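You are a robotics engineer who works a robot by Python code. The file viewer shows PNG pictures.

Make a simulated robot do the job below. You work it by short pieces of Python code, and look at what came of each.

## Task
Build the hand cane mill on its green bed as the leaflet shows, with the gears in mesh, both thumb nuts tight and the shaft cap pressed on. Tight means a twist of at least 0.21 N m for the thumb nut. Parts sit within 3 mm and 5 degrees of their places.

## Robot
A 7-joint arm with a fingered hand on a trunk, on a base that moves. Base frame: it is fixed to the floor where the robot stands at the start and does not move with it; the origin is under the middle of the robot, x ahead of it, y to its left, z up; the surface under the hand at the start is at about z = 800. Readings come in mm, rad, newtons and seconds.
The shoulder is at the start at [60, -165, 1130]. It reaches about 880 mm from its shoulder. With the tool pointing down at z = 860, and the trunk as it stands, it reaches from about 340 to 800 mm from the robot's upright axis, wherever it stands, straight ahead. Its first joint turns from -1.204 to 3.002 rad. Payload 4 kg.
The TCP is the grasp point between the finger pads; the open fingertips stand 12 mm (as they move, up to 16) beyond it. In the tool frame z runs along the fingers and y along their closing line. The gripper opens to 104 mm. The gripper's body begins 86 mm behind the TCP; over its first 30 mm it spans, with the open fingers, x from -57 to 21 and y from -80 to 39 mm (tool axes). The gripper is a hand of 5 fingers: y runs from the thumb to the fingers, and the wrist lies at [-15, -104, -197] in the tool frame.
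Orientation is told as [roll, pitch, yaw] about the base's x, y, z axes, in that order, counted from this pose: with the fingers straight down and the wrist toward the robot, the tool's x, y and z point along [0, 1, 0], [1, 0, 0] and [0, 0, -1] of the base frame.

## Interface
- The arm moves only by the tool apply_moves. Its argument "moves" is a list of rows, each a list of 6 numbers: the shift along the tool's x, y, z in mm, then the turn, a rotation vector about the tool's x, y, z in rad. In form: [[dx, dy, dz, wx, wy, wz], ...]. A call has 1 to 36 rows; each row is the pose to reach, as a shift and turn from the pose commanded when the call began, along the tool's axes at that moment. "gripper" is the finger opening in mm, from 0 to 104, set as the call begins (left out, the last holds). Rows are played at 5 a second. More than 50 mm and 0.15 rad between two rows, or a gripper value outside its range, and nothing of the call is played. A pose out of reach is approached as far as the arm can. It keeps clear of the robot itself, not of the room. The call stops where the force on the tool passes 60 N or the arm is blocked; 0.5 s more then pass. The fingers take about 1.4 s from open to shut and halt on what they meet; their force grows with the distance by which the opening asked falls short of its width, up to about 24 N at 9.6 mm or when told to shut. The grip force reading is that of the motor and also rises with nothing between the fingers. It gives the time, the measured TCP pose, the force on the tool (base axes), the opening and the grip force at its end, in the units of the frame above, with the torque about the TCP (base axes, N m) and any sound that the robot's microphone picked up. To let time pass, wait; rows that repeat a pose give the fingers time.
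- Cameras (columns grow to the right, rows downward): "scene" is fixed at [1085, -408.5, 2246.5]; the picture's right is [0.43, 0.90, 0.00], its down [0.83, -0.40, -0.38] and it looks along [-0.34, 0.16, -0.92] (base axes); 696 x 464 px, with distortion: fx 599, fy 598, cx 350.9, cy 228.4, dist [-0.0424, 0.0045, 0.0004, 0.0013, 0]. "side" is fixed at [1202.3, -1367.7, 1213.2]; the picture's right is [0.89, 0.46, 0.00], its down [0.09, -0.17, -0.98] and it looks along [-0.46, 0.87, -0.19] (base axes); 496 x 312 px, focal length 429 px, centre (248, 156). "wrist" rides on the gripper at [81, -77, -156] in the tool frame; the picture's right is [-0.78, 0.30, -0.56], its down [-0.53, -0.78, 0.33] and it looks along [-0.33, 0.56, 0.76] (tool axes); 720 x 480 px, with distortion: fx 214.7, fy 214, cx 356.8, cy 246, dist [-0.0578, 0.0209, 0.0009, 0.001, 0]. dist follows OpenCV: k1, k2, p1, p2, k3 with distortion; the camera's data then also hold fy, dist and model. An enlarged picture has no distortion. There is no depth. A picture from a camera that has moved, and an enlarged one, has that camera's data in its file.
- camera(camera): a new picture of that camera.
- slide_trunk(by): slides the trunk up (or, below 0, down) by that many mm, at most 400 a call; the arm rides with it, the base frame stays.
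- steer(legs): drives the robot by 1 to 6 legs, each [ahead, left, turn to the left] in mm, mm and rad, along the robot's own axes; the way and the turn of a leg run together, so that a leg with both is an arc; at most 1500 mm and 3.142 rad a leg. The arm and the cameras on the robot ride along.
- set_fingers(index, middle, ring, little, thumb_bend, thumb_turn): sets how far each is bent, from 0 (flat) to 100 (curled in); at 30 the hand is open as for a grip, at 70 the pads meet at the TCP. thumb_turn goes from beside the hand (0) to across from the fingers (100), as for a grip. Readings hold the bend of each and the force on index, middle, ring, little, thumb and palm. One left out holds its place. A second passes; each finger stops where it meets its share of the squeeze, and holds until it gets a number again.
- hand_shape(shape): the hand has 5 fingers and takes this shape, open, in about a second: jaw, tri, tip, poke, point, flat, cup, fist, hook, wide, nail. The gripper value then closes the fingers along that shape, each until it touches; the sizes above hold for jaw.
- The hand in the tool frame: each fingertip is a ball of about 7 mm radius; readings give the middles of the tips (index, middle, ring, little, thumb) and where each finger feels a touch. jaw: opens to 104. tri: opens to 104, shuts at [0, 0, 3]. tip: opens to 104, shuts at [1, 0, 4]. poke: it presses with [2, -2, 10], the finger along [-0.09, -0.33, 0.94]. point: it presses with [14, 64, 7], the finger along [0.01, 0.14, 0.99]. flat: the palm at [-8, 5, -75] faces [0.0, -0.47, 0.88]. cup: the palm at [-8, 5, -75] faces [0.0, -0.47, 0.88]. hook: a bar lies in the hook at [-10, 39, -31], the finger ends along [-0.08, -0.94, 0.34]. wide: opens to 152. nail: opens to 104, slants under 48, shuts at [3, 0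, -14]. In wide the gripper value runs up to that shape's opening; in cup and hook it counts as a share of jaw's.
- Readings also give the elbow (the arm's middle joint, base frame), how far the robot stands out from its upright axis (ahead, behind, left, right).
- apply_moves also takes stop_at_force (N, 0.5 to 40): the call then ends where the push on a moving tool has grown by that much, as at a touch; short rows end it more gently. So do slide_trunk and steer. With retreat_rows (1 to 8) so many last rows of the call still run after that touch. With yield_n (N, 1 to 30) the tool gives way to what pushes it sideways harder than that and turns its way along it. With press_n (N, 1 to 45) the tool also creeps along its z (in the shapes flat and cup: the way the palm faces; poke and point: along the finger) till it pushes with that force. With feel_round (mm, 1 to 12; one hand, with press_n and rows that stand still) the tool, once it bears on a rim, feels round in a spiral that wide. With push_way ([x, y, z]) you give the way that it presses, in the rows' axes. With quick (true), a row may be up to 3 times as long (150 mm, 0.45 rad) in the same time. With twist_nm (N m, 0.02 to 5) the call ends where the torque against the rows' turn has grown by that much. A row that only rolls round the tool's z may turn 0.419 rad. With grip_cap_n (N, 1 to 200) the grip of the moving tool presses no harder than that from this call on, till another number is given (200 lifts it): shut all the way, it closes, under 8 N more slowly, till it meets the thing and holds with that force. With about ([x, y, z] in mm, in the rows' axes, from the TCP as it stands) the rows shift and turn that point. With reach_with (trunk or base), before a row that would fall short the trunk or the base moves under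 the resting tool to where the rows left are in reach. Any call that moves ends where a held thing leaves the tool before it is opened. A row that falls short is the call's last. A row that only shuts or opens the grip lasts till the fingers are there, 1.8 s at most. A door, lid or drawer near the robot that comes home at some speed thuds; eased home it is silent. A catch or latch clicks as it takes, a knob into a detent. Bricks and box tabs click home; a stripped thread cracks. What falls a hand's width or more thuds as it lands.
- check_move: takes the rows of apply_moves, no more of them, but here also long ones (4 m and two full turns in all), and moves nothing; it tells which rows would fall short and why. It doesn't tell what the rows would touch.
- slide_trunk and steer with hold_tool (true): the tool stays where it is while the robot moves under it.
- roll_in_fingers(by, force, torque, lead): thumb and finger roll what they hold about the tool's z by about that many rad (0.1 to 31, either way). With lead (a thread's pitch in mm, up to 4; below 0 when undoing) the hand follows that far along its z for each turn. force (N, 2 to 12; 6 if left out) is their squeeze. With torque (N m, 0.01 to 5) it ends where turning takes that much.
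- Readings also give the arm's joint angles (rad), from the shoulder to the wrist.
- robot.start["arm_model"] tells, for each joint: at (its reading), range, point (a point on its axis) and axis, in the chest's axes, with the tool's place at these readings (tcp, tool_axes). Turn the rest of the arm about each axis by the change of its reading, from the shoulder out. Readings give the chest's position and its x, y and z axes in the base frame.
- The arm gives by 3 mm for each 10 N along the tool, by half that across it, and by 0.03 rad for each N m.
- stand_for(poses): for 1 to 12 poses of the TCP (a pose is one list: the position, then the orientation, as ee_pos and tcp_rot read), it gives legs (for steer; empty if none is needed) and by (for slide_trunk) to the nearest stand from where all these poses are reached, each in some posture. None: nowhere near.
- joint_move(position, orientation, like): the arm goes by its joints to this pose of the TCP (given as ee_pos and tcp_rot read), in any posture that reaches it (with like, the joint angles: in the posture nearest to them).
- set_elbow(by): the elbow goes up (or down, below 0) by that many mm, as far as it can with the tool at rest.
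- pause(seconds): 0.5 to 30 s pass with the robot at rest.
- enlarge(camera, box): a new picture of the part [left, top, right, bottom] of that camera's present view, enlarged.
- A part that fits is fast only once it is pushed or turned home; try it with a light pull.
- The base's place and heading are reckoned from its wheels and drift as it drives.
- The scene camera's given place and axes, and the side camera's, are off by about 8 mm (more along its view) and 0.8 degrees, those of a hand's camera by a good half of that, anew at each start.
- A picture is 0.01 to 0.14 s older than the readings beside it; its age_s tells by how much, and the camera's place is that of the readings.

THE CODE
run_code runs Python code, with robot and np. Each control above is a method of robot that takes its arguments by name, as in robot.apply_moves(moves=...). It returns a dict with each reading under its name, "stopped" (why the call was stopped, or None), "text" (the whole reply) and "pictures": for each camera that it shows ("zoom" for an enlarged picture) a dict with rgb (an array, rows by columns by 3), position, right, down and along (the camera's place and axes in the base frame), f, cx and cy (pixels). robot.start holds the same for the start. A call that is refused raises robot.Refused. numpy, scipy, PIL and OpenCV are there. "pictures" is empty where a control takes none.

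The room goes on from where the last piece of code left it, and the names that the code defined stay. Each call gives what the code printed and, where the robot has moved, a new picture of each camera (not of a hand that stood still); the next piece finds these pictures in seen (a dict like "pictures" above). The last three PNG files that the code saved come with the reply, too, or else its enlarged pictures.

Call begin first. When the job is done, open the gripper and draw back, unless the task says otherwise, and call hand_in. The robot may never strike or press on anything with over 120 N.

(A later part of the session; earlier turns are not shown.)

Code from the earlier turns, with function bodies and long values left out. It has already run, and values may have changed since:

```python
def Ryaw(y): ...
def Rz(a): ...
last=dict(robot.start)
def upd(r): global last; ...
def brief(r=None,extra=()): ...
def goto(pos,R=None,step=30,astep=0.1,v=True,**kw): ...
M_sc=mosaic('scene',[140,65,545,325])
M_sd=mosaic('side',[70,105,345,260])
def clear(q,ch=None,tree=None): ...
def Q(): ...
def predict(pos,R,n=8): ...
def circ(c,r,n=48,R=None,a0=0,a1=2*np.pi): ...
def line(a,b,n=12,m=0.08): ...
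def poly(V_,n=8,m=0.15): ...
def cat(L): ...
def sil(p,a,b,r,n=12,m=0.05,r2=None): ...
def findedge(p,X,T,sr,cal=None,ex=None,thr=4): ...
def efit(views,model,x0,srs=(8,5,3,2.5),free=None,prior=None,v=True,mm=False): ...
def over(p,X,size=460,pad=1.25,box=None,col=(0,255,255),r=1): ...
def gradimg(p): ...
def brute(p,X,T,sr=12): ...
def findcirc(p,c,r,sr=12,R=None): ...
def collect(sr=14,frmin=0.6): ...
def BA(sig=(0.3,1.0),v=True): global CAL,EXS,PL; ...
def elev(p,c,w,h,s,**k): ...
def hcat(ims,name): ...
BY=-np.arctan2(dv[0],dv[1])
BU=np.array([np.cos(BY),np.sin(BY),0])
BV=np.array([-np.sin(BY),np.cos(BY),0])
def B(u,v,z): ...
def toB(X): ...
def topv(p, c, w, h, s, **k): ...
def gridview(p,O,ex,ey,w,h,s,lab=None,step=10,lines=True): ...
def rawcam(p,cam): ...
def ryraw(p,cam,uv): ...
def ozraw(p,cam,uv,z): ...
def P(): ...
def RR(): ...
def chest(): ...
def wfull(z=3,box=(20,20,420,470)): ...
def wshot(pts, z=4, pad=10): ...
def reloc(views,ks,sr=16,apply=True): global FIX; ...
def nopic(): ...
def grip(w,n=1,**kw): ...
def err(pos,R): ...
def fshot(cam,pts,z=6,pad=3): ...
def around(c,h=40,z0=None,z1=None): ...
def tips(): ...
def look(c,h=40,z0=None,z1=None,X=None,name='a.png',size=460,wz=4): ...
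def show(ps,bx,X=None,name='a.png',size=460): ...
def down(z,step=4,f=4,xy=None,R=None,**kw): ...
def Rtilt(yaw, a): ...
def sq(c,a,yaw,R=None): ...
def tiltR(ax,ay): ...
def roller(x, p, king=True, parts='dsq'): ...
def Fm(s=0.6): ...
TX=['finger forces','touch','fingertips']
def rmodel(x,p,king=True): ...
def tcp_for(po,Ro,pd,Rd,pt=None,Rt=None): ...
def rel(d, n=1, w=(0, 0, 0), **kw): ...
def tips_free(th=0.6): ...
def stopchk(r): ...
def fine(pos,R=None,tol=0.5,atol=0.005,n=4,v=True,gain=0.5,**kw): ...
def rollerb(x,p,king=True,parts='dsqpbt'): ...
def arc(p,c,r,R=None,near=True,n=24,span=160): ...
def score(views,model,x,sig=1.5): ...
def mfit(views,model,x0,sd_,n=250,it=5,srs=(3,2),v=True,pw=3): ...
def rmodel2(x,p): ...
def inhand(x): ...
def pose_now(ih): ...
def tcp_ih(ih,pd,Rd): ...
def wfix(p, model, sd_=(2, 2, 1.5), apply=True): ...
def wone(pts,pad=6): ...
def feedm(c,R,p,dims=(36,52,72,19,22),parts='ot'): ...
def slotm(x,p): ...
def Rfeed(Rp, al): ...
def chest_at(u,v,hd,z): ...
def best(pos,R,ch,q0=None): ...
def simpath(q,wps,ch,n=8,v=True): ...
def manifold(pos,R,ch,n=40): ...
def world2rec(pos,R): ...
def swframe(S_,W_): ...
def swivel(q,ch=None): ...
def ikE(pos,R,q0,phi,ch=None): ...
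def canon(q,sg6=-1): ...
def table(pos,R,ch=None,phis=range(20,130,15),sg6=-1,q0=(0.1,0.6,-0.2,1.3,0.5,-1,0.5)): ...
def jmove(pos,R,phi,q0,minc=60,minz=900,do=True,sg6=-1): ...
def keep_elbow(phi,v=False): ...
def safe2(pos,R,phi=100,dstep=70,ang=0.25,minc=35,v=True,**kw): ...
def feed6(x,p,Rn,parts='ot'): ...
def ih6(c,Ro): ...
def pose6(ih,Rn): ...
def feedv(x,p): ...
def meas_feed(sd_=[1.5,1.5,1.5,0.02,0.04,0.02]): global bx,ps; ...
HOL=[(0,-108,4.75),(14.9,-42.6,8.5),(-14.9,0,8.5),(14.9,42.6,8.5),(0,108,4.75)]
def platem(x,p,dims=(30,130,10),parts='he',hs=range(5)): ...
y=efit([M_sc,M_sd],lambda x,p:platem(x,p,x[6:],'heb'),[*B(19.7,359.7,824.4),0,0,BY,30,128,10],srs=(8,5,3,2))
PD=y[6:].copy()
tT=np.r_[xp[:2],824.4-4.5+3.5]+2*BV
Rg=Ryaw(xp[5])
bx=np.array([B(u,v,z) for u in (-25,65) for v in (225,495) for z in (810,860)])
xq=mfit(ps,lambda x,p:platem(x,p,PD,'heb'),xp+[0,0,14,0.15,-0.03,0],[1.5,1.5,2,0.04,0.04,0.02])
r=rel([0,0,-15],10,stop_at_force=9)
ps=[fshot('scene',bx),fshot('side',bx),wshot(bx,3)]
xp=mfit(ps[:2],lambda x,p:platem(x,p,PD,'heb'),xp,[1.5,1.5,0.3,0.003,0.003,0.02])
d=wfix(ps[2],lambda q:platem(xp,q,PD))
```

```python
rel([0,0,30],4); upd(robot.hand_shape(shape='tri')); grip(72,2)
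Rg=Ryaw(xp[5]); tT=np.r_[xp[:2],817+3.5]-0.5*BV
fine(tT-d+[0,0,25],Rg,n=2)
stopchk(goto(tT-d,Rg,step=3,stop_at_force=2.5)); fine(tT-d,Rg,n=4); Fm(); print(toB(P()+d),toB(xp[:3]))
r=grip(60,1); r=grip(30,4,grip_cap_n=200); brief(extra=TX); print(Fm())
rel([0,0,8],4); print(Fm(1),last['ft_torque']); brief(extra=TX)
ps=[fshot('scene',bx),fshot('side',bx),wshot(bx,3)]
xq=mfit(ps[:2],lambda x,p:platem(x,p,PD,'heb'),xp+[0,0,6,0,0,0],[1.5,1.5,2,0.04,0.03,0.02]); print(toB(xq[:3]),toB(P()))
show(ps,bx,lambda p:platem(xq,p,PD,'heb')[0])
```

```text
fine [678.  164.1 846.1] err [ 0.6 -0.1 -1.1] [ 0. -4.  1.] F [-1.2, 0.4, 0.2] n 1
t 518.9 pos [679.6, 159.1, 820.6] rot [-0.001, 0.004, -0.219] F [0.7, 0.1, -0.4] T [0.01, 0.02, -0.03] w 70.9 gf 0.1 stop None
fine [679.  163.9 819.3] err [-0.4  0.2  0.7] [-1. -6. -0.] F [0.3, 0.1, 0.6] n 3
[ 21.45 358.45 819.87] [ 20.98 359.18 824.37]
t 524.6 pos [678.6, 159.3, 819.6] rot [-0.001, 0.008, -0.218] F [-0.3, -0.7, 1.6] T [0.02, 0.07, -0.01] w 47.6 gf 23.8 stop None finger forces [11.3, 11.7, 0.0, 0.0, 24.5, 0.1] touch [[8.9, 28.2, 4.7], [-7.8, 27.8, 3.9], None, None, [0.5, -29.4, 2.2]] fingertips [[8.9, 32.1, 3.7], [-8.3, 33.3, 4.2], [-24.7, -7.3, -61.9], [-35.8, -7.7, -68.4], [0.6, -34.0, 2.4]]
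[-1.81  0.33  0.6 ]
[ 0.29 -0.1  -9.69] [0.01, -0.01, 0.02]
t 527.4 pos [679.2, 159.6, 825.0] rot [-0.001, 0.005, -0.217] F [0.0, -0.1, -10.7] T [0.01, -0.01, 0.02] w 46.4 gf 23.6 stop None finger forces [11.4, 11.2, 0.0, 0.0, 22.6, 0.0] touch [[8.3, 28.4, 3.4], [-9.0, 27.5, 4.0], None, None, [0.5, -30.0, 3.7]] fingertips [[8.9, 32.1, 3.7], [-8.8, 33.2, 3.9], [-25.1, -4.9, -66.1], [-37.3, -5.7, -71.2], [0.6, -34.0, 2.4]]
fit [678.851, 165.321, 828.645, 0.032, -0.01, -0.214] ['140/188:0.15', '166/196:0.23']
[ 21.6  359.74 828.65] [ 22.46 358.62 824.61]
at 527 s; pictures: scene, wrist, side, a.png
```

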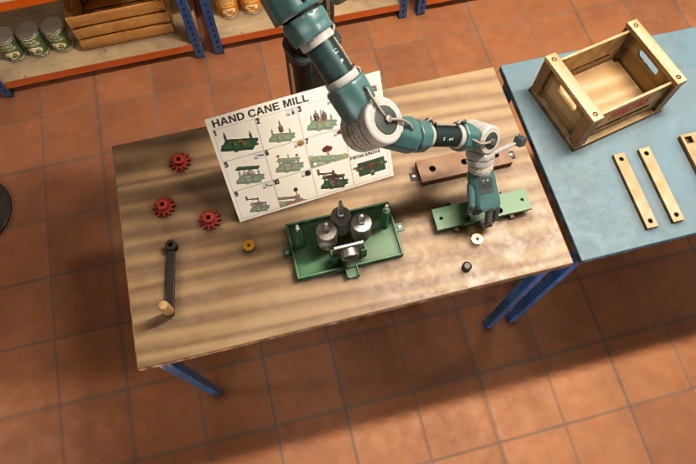

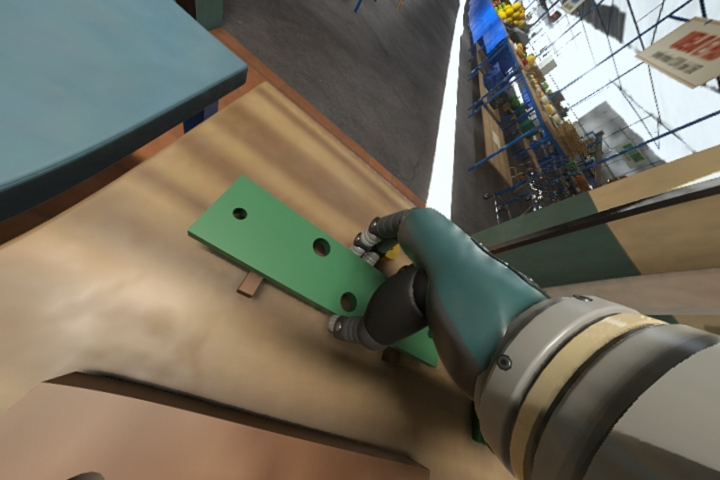

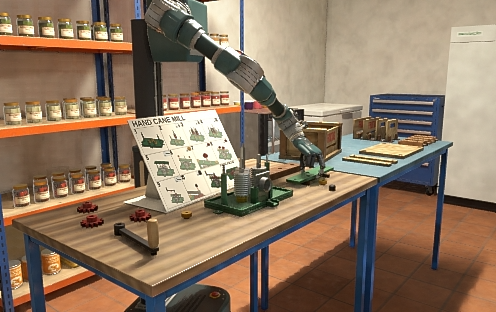

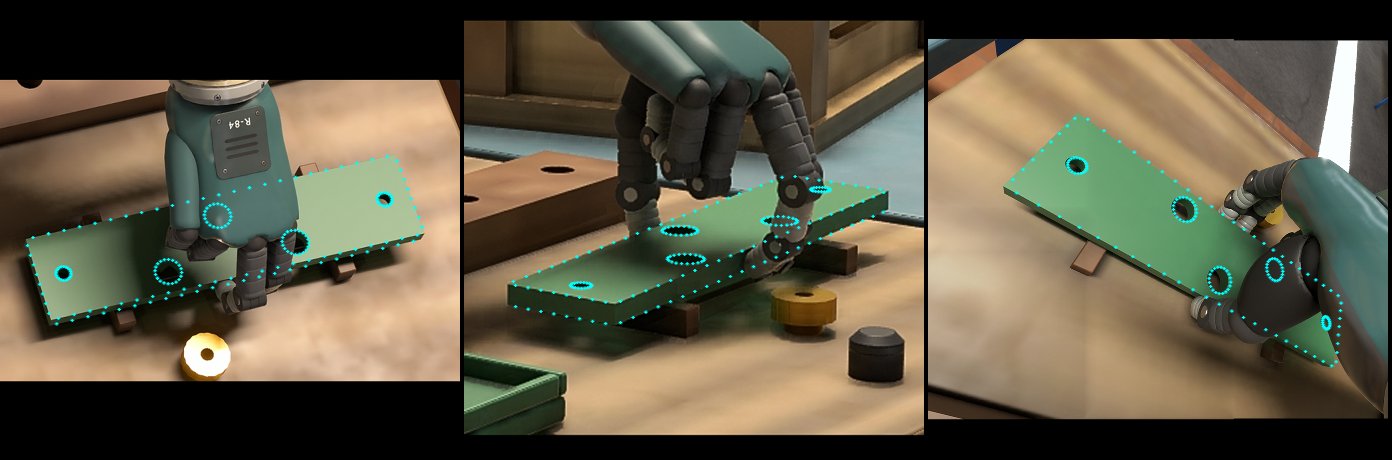

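```python
ihP=inhand(xq)
rel([0,0,12],4); print(Fm(4))
def meas_plate(sd_=[1,1,1.5,0.02,0.015,0.01],name='a.png',parts='heb',usew=False):
    global ps,bx
    c=pose_now(ihP); b=toB(c[:3]); bx=np.array([B(b[0]+u,b[1]+v,b[2]+z) for u in (-40,40) for v in (-135,135) for z in (-30,25)])
    ps=[fshot('scene',bx),fshot('side',bx)]+([wshot(bx,3)] if usew else [])
    x=mfit(ps[:2],lambda x,p:platem(x,p,PD,parts),c,sd_,n=200,it=5)
    print('plate',toB(x[:3]),'tilt about u,v; yaw (deg)',np.degrees([np.r_[x[3:5],0]@BU,np.r_[x[3:5],0]@BV,x[5]-BY]),'vs predicted',(x-c)[:3],np.degrees((x-c)[3:]))
    if name: show(ps,bx,lambda p:platem(x,p,PD,parts)[0],size=690 if not usew else 460)
    return x
xq=meas_plate(); print(last['finger forces'])
```

```text
[ 0.01  0.04 -9.6 ]
fit [678.372, 164.567, 843.49, 0.028, -0.008, -0.215] ['146/188:0.19', '155/196:0.22']
plate [ 21.28 358.91 843.49] tilt about u,v; yaw (deg) [ 1.67 -0.13 -0.68] vs predicted [ 0.22  0.45 -0.15] [-0.18  0.21  0.09]
[11.4, 11.3, 0.0, 0.1, 22.6, 0.0]
at 533 s; pictures: scene, wrist, side, a.png
```

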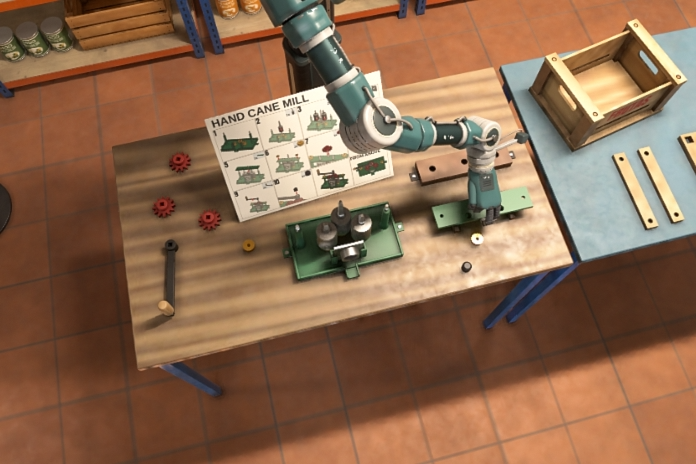

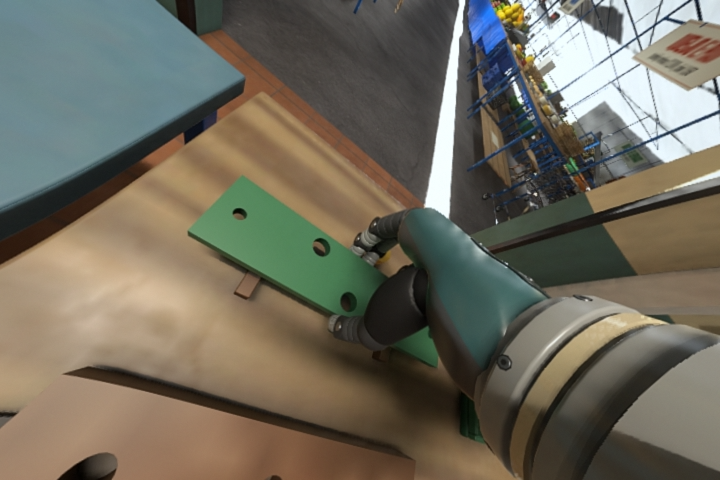

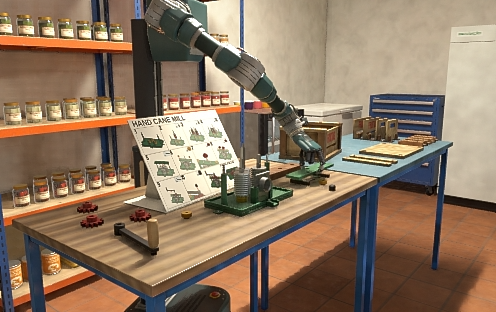

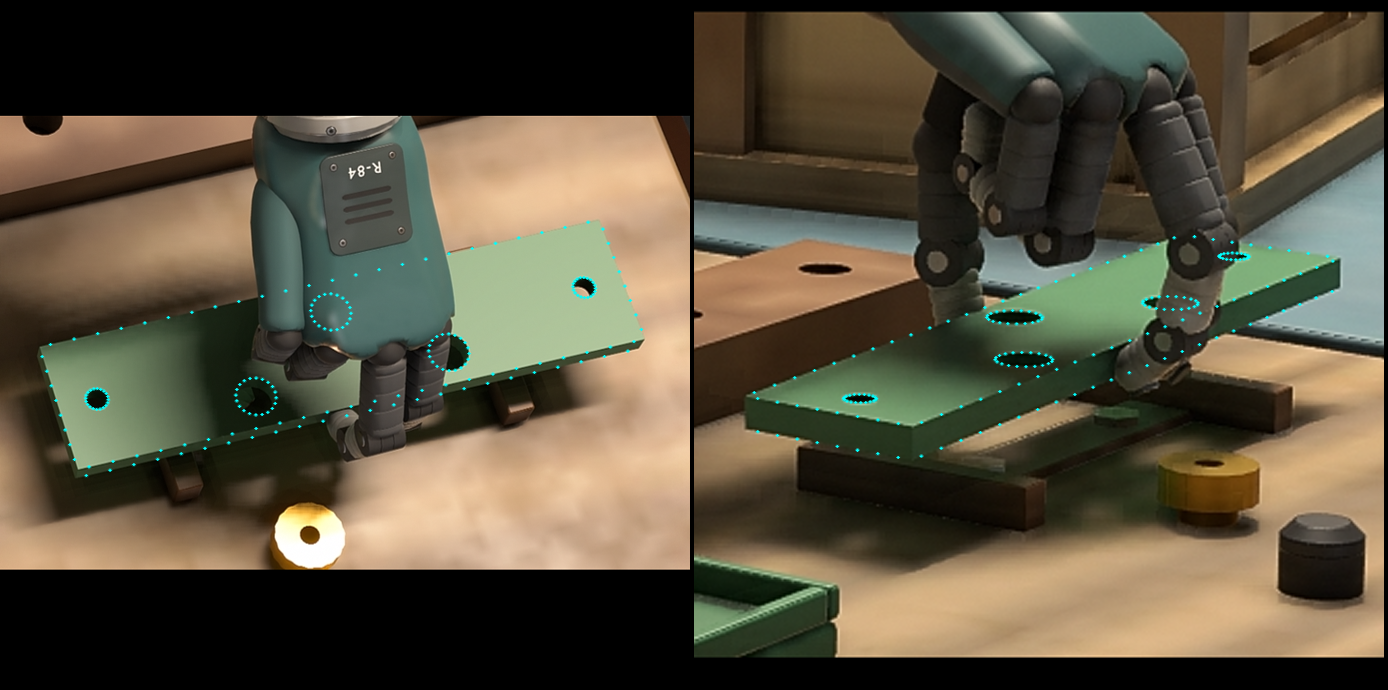

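```python
ihP=inhand(xq)
table(B(0,0,1010),Ryaw(BY),phis=(50,65,80,95,110)); table(B(0,0,915),Ryaw(BY),phis=(50,65,80,95,110))
pt,Rt=tcp_ih(ihP,B(20,340,1015),Rz(BY))
safe2(pt,Rt,95,dstep=200,step=10); print(Fm(),last['finger forces']); nopic()
```

```text
sw 50 [-0.29  0.71 -0.14  2.37  0.12 -1.46  0.95] m 0.15 cl 18 e 0.0
   sw 65 [-0.21  0.94 -0.31  2.37  0.17 -1.43  1.2 ] m 0.15 cl 69 e 0.0
   sw 80 [-0.    1.15 -0.61  2.37  0.21 -1.38  1.45] m 0.15 cl 136 e 0.0
   sw 95 [ 0.57  1.3  -1.26  2.37  0.24 -1.32  1.7 ] m 0.15 cl 162 e 0.0
   sw 110 [ 1.4   1.26 -2.18  2.37  0.25 -1.26  1.95] m 0.15 cl 162 e 0.0
   sw 50 [-0.34  0.64 -0.24  2.13 -0.04 -1.19  1.  ] m 0.39 cl 4 e 0.0
   sw 65 [-0.24  0.85 -0.45  2.13 -0.02 -1.2   1.26] m 0.39 cl 38 e 0.0
   sw 80 [-0.02  1.04 -0.77  2.13  0.01 -1.2   1.51] m 0.39 cl 86 e 0.0
   sw 95 [ 0.4   1.15 -1.28  2.13  0.03 -1.2   1.76] m 0.39 cl 111 e 0.0
   sw 110 [ 0.95  1.15 -1.92  2.13  0.05 -1.19  2.01] m 0.39 cl 111 e 0.0
at [ 672.5  143.1 1010.9] [-0.03  0.01 -0.21] q [ 1.39  0.18 -1.9   1.64  0.76 -1.52  2.05] F [-0.1, 0.3, -9.3] clear 239 margin 0.49 sw 98 chest z 1390.9
[ 0.29  0.1  -9.34] [11.1, 12.4, 0.0, 0.0, 23.2, 0.1]
at 539 s; pictures: scene, wrist, side, z.png
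```

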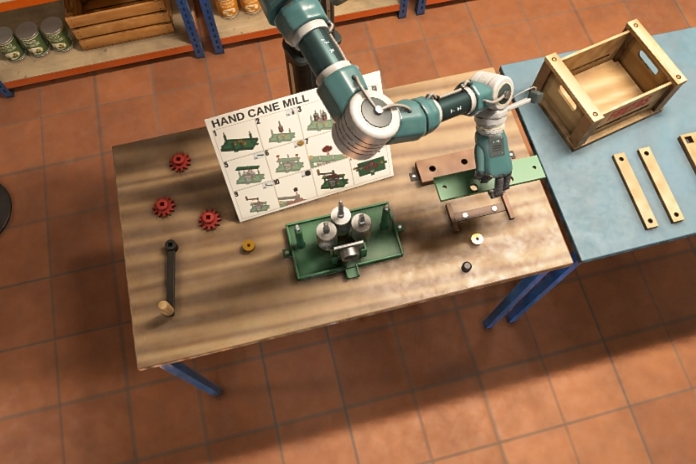

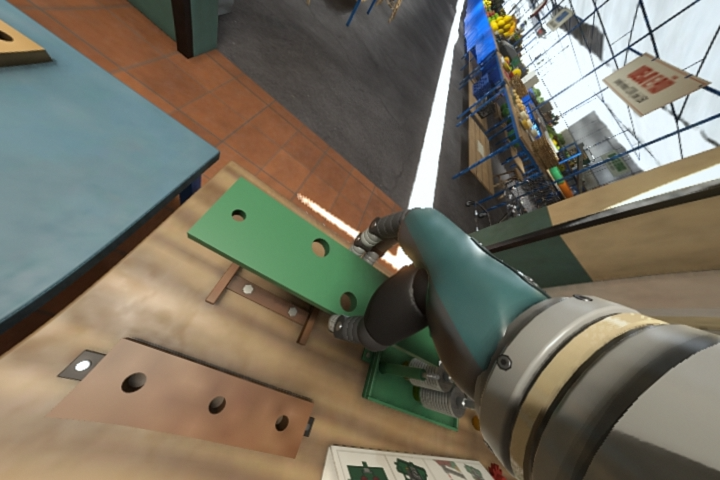

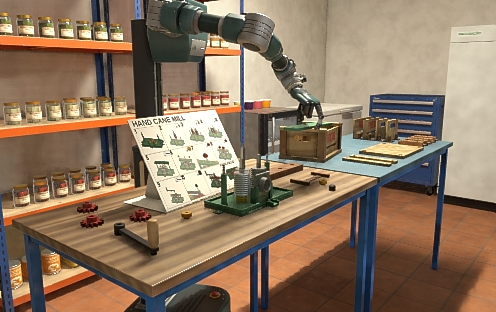

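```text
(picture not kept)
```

```python
pt,Rt=tcp_ih(ihP,B(0,0,1012),Rz(BY))
safe2(pt,Rt,92,dstep=120,step=12); print(Fm(),last['finger forces'])
xq=meas_plate([1.5,1.5,2,0.03,0.02,0.01])
```

```text
at [ 586.2 -182.3 1009.8] [-0.04 -0.   -0.21] q [ 1.35  1.24 -2.08  2.39  0.31 -1.35  1.9 ] F [-0.4, -0.6, -9.7] clear 164 margin 0.13 sw 106 chest z 1384.5
[ 0.07  0.16 -9.99] [11.1, 12.2, 0.0, 0.0, 23.4, 0.0]
fit [586.755, -181.797, 1013.077, -0.03, 0.002, -0.201] ['149/188:0.15', '170/196:0.22']
plate [   1.23    1.19 1013.08] tilt about u,v; yaw (deg) [-1.7  -0.21  0.07] vs predicted [ 0.51 -1.45 -0.65] [-1.37  0.42  0.23]
at 549 s; pictures: scene, wrist, side, a.png
```

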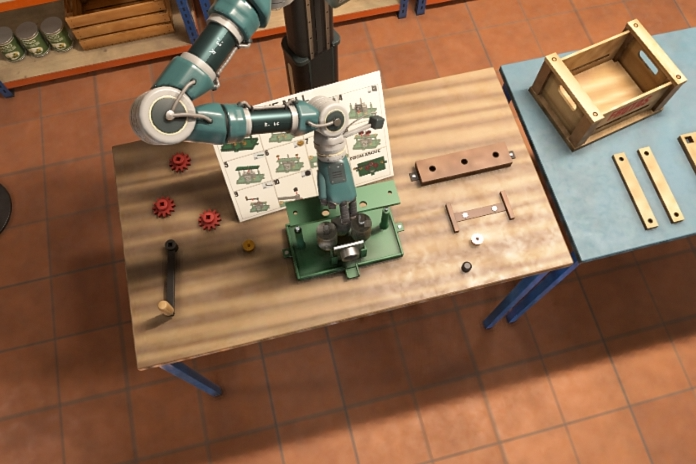

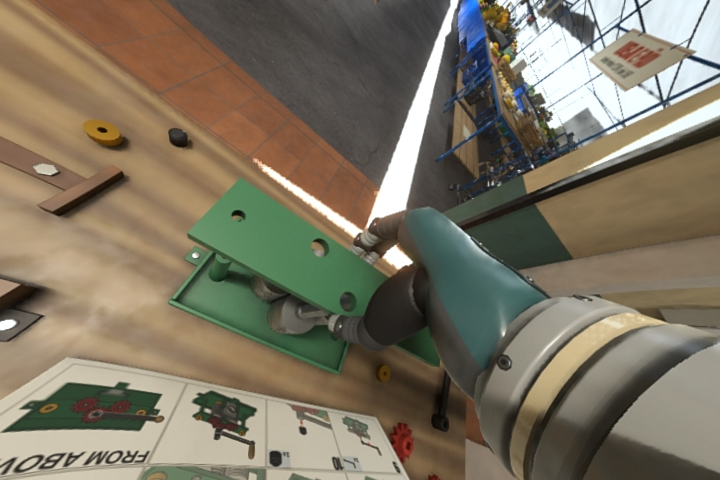

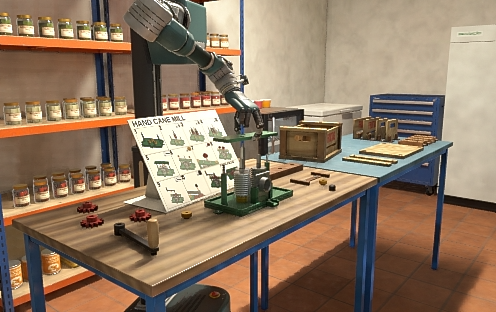

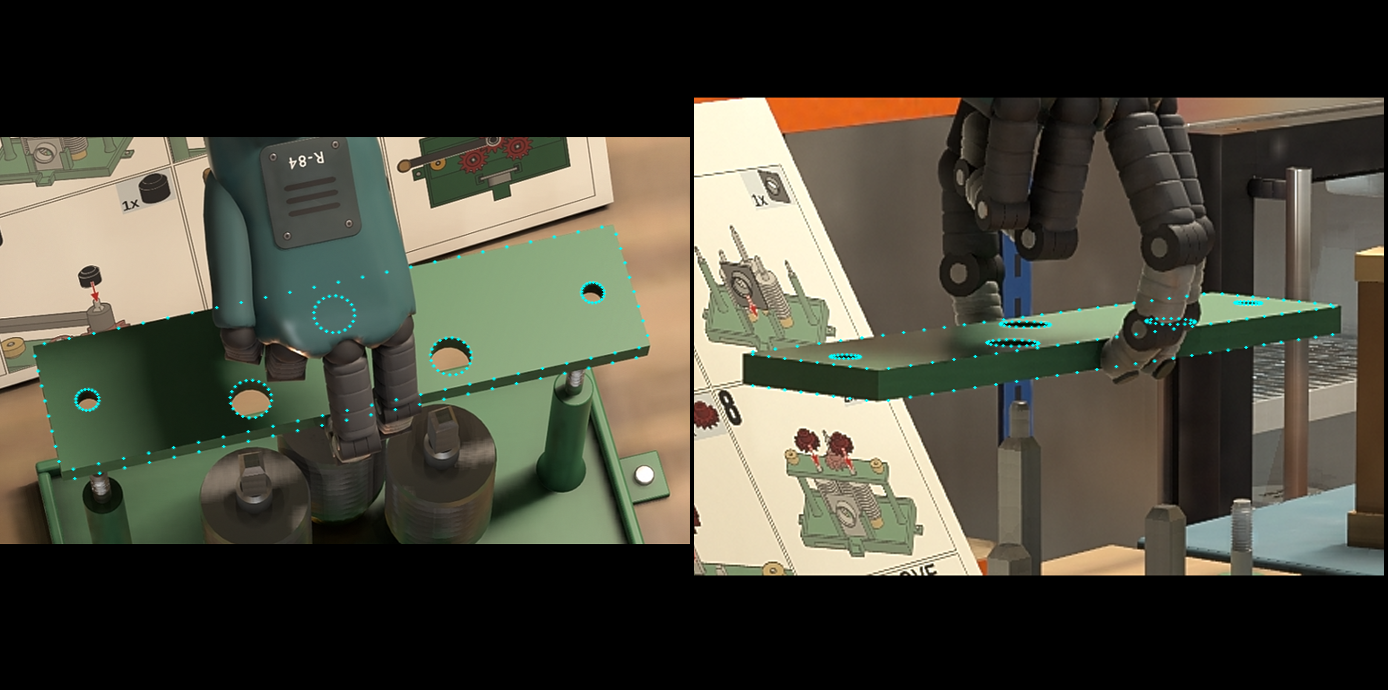

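```python
def correct(x,target,yaw,g=1.0,gt=0.85,dz=0,n=3,**kw):
    # move the held part from pose x toward target (xy), level, with the given yaw
    w=np.r_[-x[3]*gt,-x[4]*gt,(yaw-x[5])*g]; d=np.r_[(np.array(target[:2])-x[:2])*g,dz]
    d=d+np.cross(w,P()-x[:3])
    return rel(d,n,w,**kw)
TG=B(0,-0.2,0)
correct(xq,TG,BY); Fm(); ihP=inhand(np.r_[TG[:2],xq[2],0,0,BY])
stopchk(rel([0,0,-23],8,stop_at_force=3)); Fm(); xq=meas_plate(name=None); ihP=inhand(xq)
correct(xq,TG,BY); Fm()
r=rel([0,0,-(xq[2]-962)],12,stop_at_force=3); print(r['stopped'],Fm()); xq=meas_plate(); ihP=inhand(xq); print(clear(Q()),Q())
```

```text
fit [584.73, -183.556, 989.529, -0.003, 0.005, -0.206] ['151/188:0.19', '165/196:0.20']
plate [ -0.4   -0.94 989.53] tilt about u,v; yaw (deg) [-0.25  0.25 -0.22] vs predicted [ 0.76 -0.64 -1.45] [-0.2   0.29 -0.22]
None [ 0.07 -0.04 -9.77]
fit [585.596, -183.161, 961.989, -0.001, -0.005, -0.215] ['150/188:0.14', '160/196:0.20']
plate [  0.37  -0.38 961.99] tilt about u,v; yaw (deg) [ 0.02 -0.3  -0.69] vs predicted [-2.1  -0.1   0.75] [-0.12 -0.01 -0.52]
132.72402087554184 [ 1.22  1.2  -2.09  2.27  0.16 -1.26  2.  ]
at 559 s; pictures: scene, wrist, side, a.png
```

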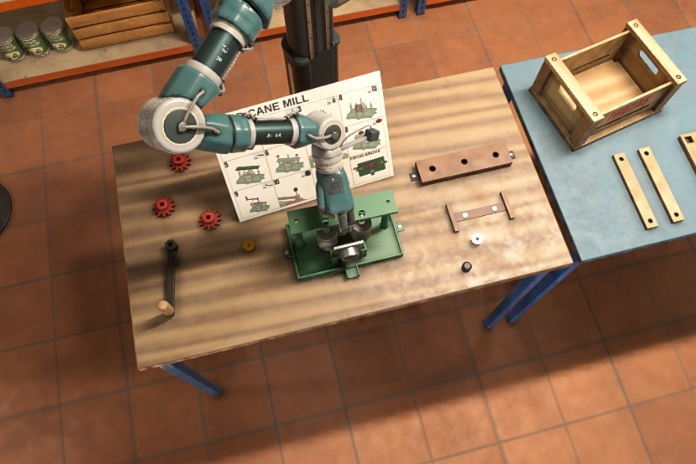

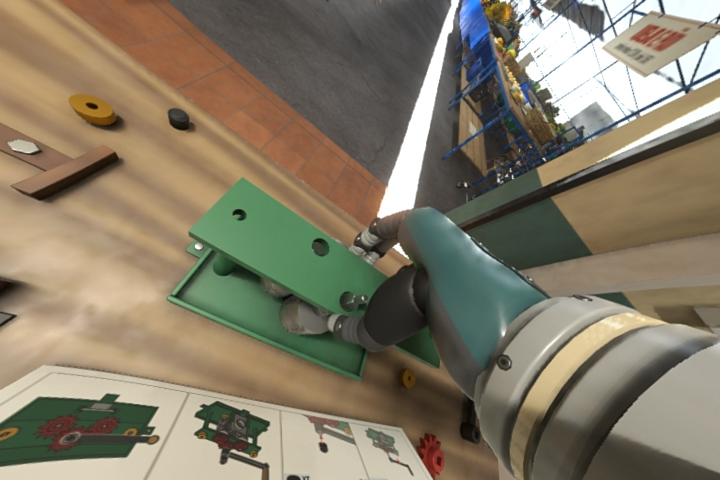

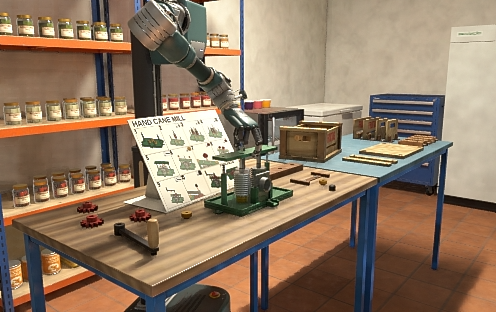

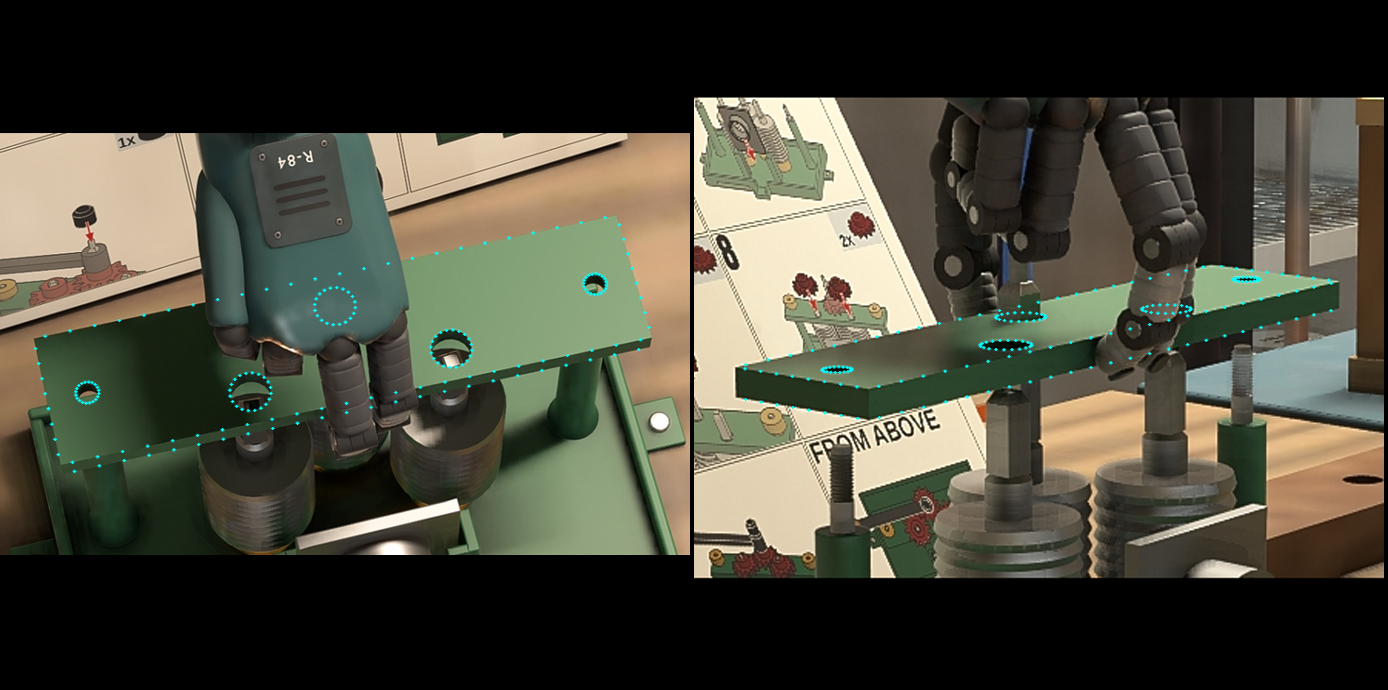

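```python
correct(xq,TG,BY,g=0.8,gt=0.5); 
r=rel([0,0,-(xq[2]-949.5)],6,stop_at_force=3); print(r['stopped'],Fm())
for i in range(3):
    xq=meas_plate(); ihP=inhand(xq)
    e=np.array([np.linalg.norm((xq[:3]+Rz(xq[5])@np.array([0,s*108,0])-B(0,s*108-0.2,0))[:2]) for s in (1,-1)]); print('stud errors',e)
    if e.max()<0.7: break
    correct(xq,TG,BY,g=0.7,gt=0.4); Fm()
```

```text
None [-0.04  0.05 -9.86]
fit [585.323, -182.137, 949.558, 0.0, -0.003, -0.206] ['145/188:0.16', '168/196:0.20']
plate [ -0.11   0.57 949.56] tilt about u,v; yaw (deg) [ 0.06 -0.19 -0.22] vs predicted [ 2.24  0.75 -0.63] [ 0.04  0.05 -0.11]
stud errors [0.83 0.93]
fit [585.233, -183.136, 949.576, -0.004, 0.0, -0.199] ['150/188:0.13', '163/196:0.22']
plate [  0.01  -0.43 949.58] tilt about u,v; yaw (deg) [-0.25 -0.03  0.23] vs predicted [-1.1   1.17  1.04] [ 0.2  -0.06  0.05]
stud errors [0.49 0.5 ]
at 563 s; pictures: scene, wrist, side, a.png
```

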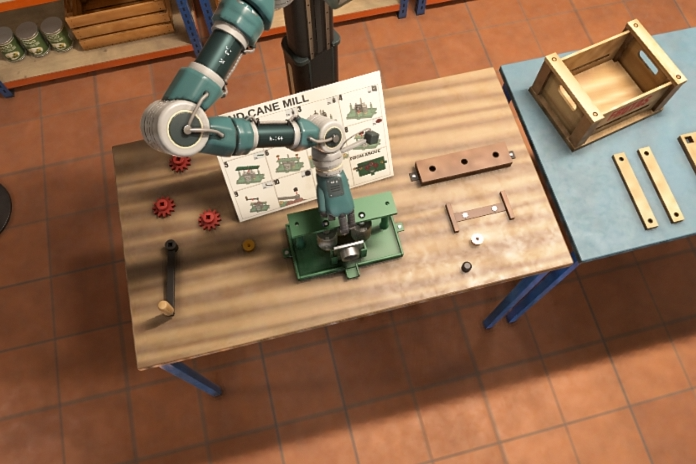

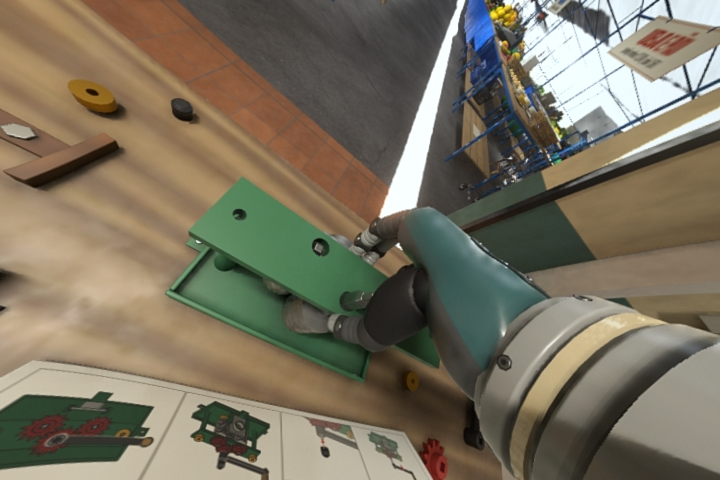

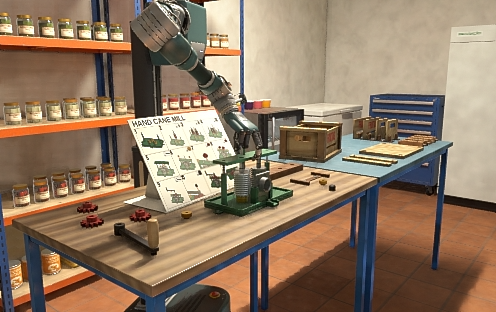

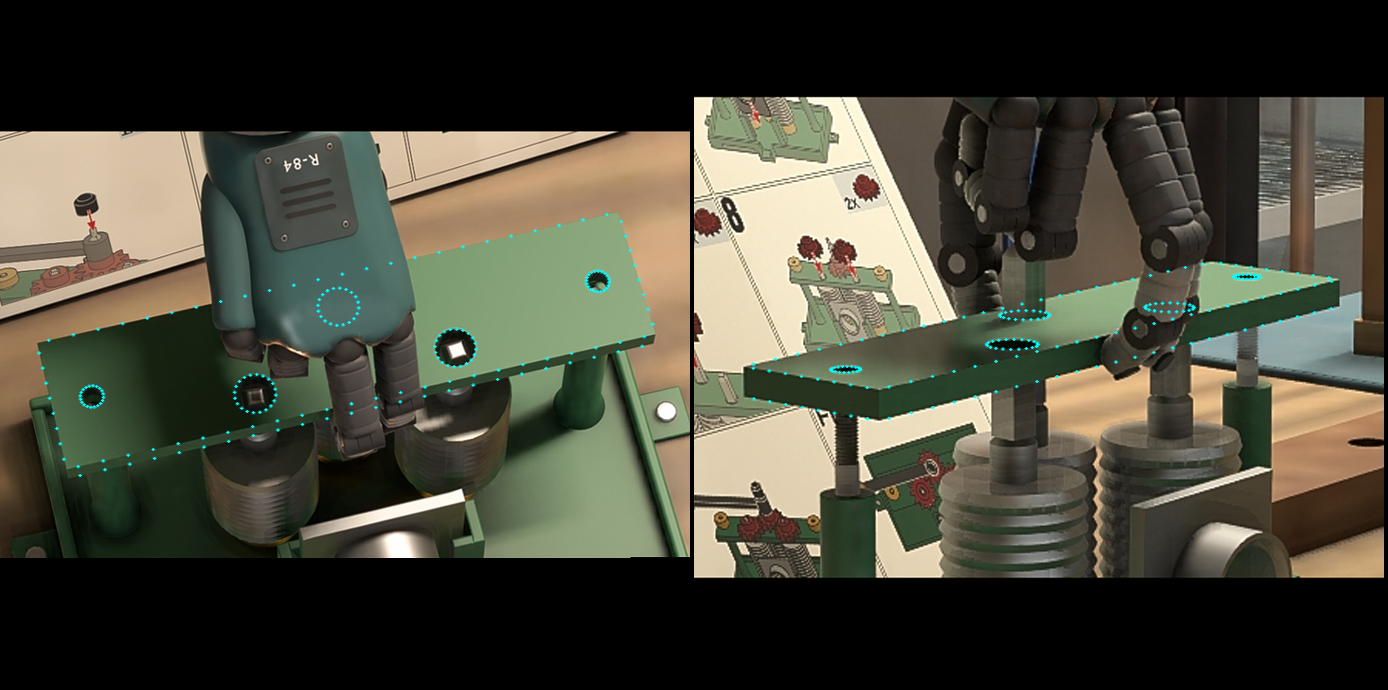

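```python
r=rel([0,0,-14],10,stop_at_force=3); print(r['stopped'],Fm(),last['ft_torque'])
xq=meas_plate(name=None); ihP=inhand(xq)
if not r['stopped'] and abs(xq[3])<0.02:
    r=rel([0,0,-18],12,stop_at_force=4); print(r['stopped'],Fm(),last['ft_torque'],last['finger forces'],last.get('touch'))
xq=meas_plate(); ihP=inhand(xq)
```

```text
stopped in row 4: the force on the tool changed by as much as was asked; the commanded pose now lies on the row's line, as far along as the tool got [ 0.19 -0.21 -9.26] [0.03, 0.02, -0.03]
fit [585.074, -183.542, 946.881, 0.003, 0.001, -0.189] ['149/188:0.17', '157/196:0.23']
plate [ -0.07  -0.86 946.88] tilt about u,v; yaw (deg) [0.16 0.08 0.77] vs predicted [ 0.25 -1.8  -1.5 ] [0.32 0.05 0.54]
fit [585.068, -183.569, 946.884, 0.003, 0.001, -0.189] ['147/188:0.14', '159/196:0.22']
plate [ -0.07  -0.88 946.88] tilt about u,v; yaw (deg) [0.16 0.09 0.77] vs predicted [-0.01 -0.03  0.  ] [ 0.    0.01 -0.  ]
at 565 s; pictures: scene, wrist, side, a.png
```

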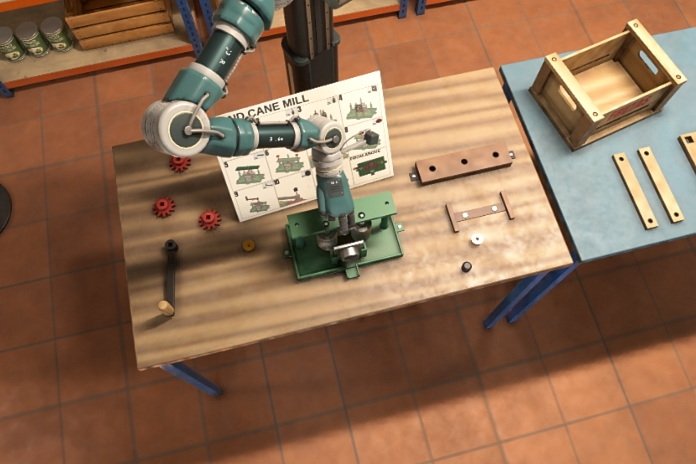

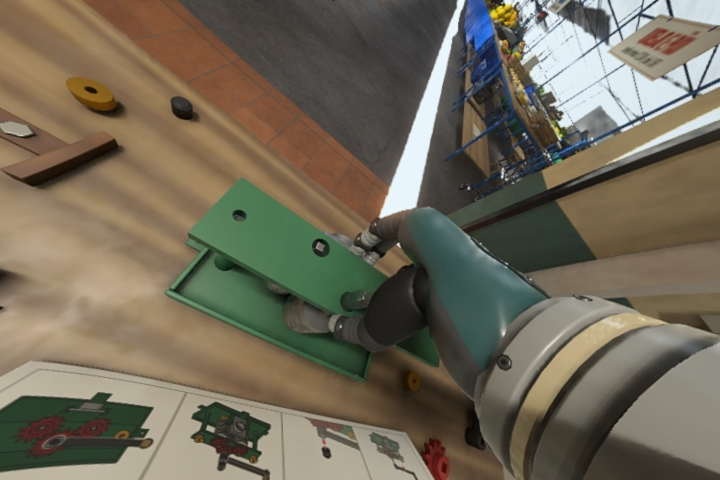

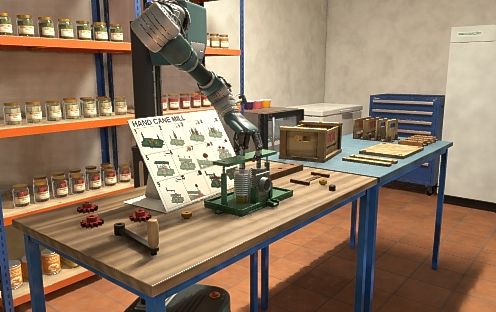

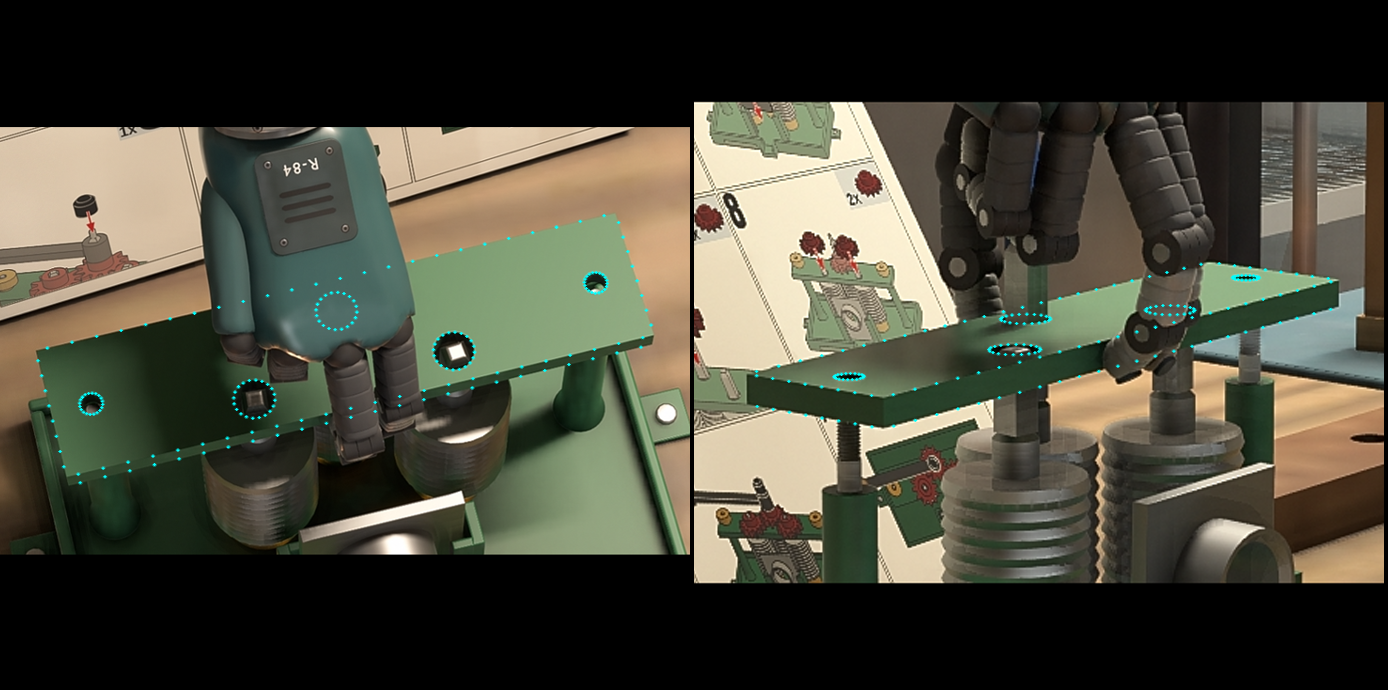

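```python
for i in range(4):
    correct(xq,TG,BY,g=0.7,gt=0.3,dz=0.3 if i==0 else 0); Fm()
    xq=meas_plate(name=None); ihP=inhand(xq)
    e=np.array([np.linalg.norm((xq[:3]+Rz(xq[5])@np.array([0,s*108,0])-B(0,s*108-0.2,0))[:2]) for s in (1,-1)]); print('stud errors',e)
    if e.max()<0.7: break
r=rel([0,0,-10],8,stop_at_force=4.5); print(r['stopped'],Fm(),last['ft_torque'])
xq=meas_plate(); ihP=inhand(xq)
```

```text
fit [585.483, -182.631, 947.752, -0.002, 0.003, -0.214] ['150/188:0.13', '163/196:0.24']
plate [  0.15   0.12 947.75] tilt about u,v; yaw (deg) [-0.16  0.13 -0.65] vs predicted [-1.    0.73  0.07] [-0.32  0.04 -0.96]
stud errors [1.4  1.12]
fit [585.488, -182.709, 947.726, -0.004, 0.004, -0.212] ['149/188:0.14', '165/196:0.26']
plate [  0.17   0.04 947.73] tilt about u,v; yaw (deg) [-0.25  0.17 -0.55] vs predicted [0.01 0.02 0.07] [-0.08  0.05  0.1 ]
stud errors [1.23 0.9 ]
fit [585.069, -183.2, 947.234, -0.005, 0.005, -0.196] ['148/188:0.14', '158/196:0.20']
plate [ -0.14  -0.52 947.23] tilt about u,v; yaw (deg) [-0.35  0.23  0.4 ] vs predicted [ 0.7  -1.58  0.21] [-0.08  0.14  0.55]
stud errors [0.96 0.69]
fit [585.262, -183.14, 947.076, 0.0, -0.004, -0.187] ['148/188:0.13', '155/196:0.21']
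plate [  0.04  -0.42 947.08] tilt about u,v; yaw (deg) [ 0.06 -0.24  0.87] vs predicted [0.91 0.18 0.14] [-0.02 -0.13  0.47]
stud errors [1.63 1.69]
None [-0.03 -0.24 -9.52] [0.0, 0.0, -0.01]
fit [585.096, -183.242, 937.23, -0.001, -0.004, -0.195] ['153/188:0.17', '148/196:0.22']
plate [ -0.11  -0.56 937.23] tilt about u,v; yaw (deg) [-0.   -0.22  0.45] vs predicted [-0.57  0.5   0.05] [-0.06  0.03 -0.42]
at 574 s; pictures: scene, wrist, side, a.png
```

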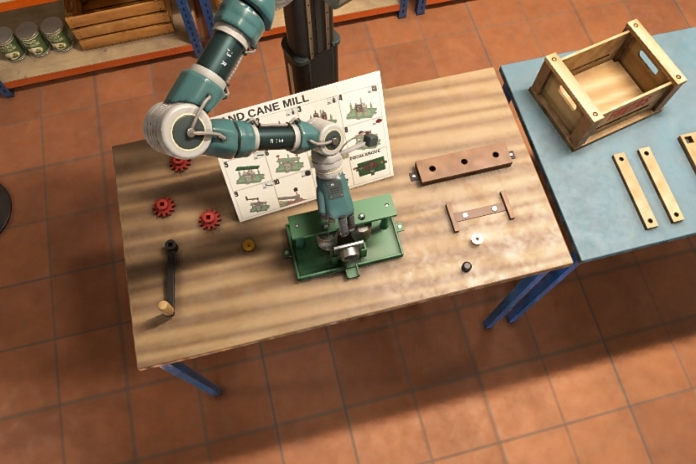

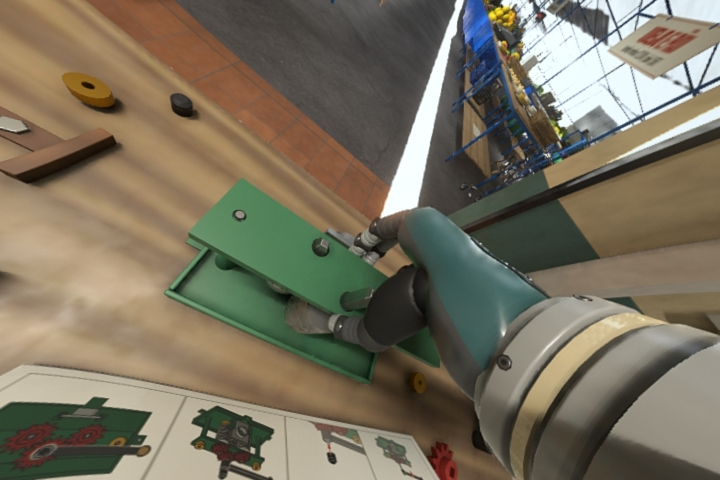

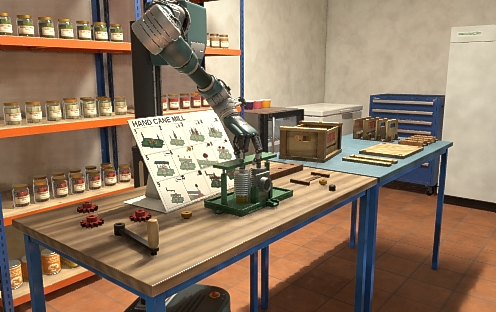

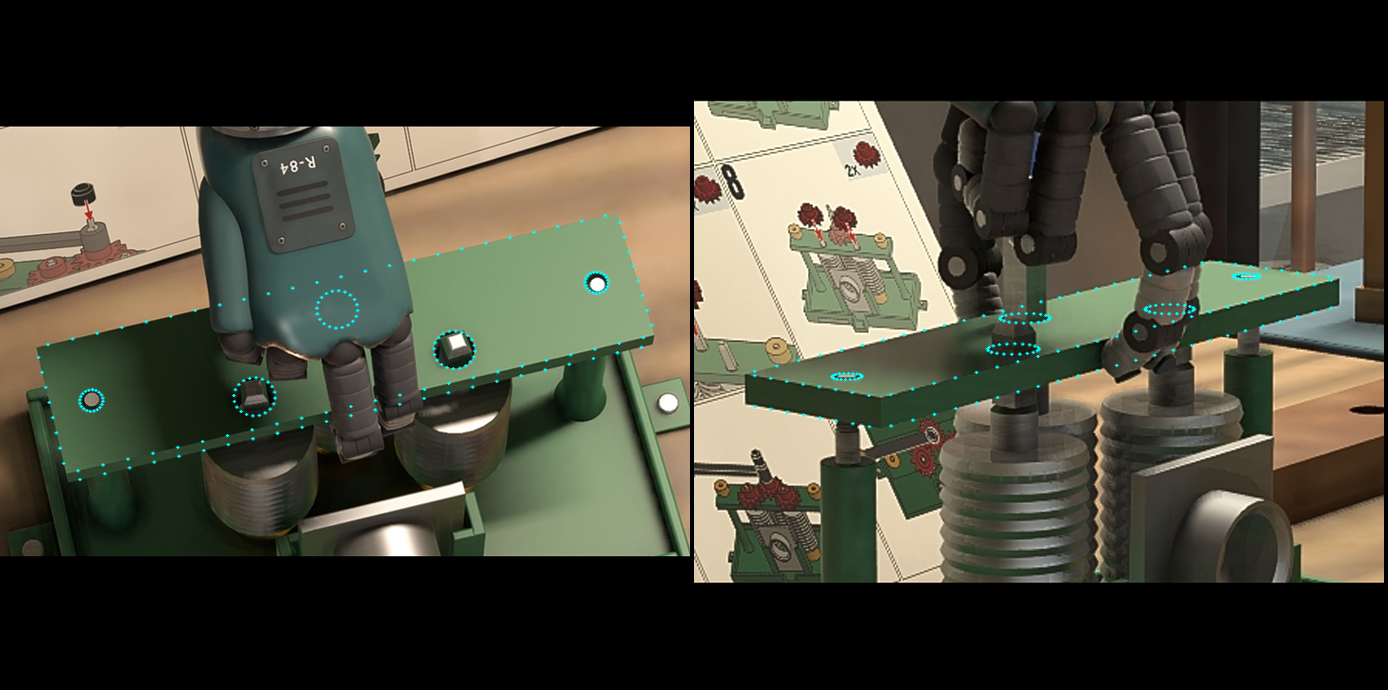

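```python
rel([0,0.3,0],1,[0,0,-0.003])
r=rel([0,0,-20],14,stop_at_force=5); print(r['stopped'],Fm(),last['ft_torque'],last['finger forces'],last.get('touch'))
xq=meas_plate(); ihP=inhand(xq)
```

```text
stopped in row 14: the force on the tool changed by as much as was asked; the commanded pose now lies on the row's line, as far along as the tool got [-0.24  0.63 -7.39] [0.02, 0.0, -0.04] [11.3, 12.6, 0.0, 0.0, 24.1, 0.1] [[8.2, 27.7, 4.0], [-9.2, 28.2, 3.8], None, None, [0.2, -30.1, 3.4]]
fit [585.621, -182.835, 919.392, -0.0, -0.002, -0.195] ['135/188:0.21', '131/196:0.22']
plate [  0.33  -0.05 919.39] tilt about u,v; yaw (deg) [ 0.   -0.14  0.45] vs predicted [0.52 0.41 0.76] [-0.   -0.03 -0.  ]
at 578 s; pictures: scene, wrist, side, a.png
```

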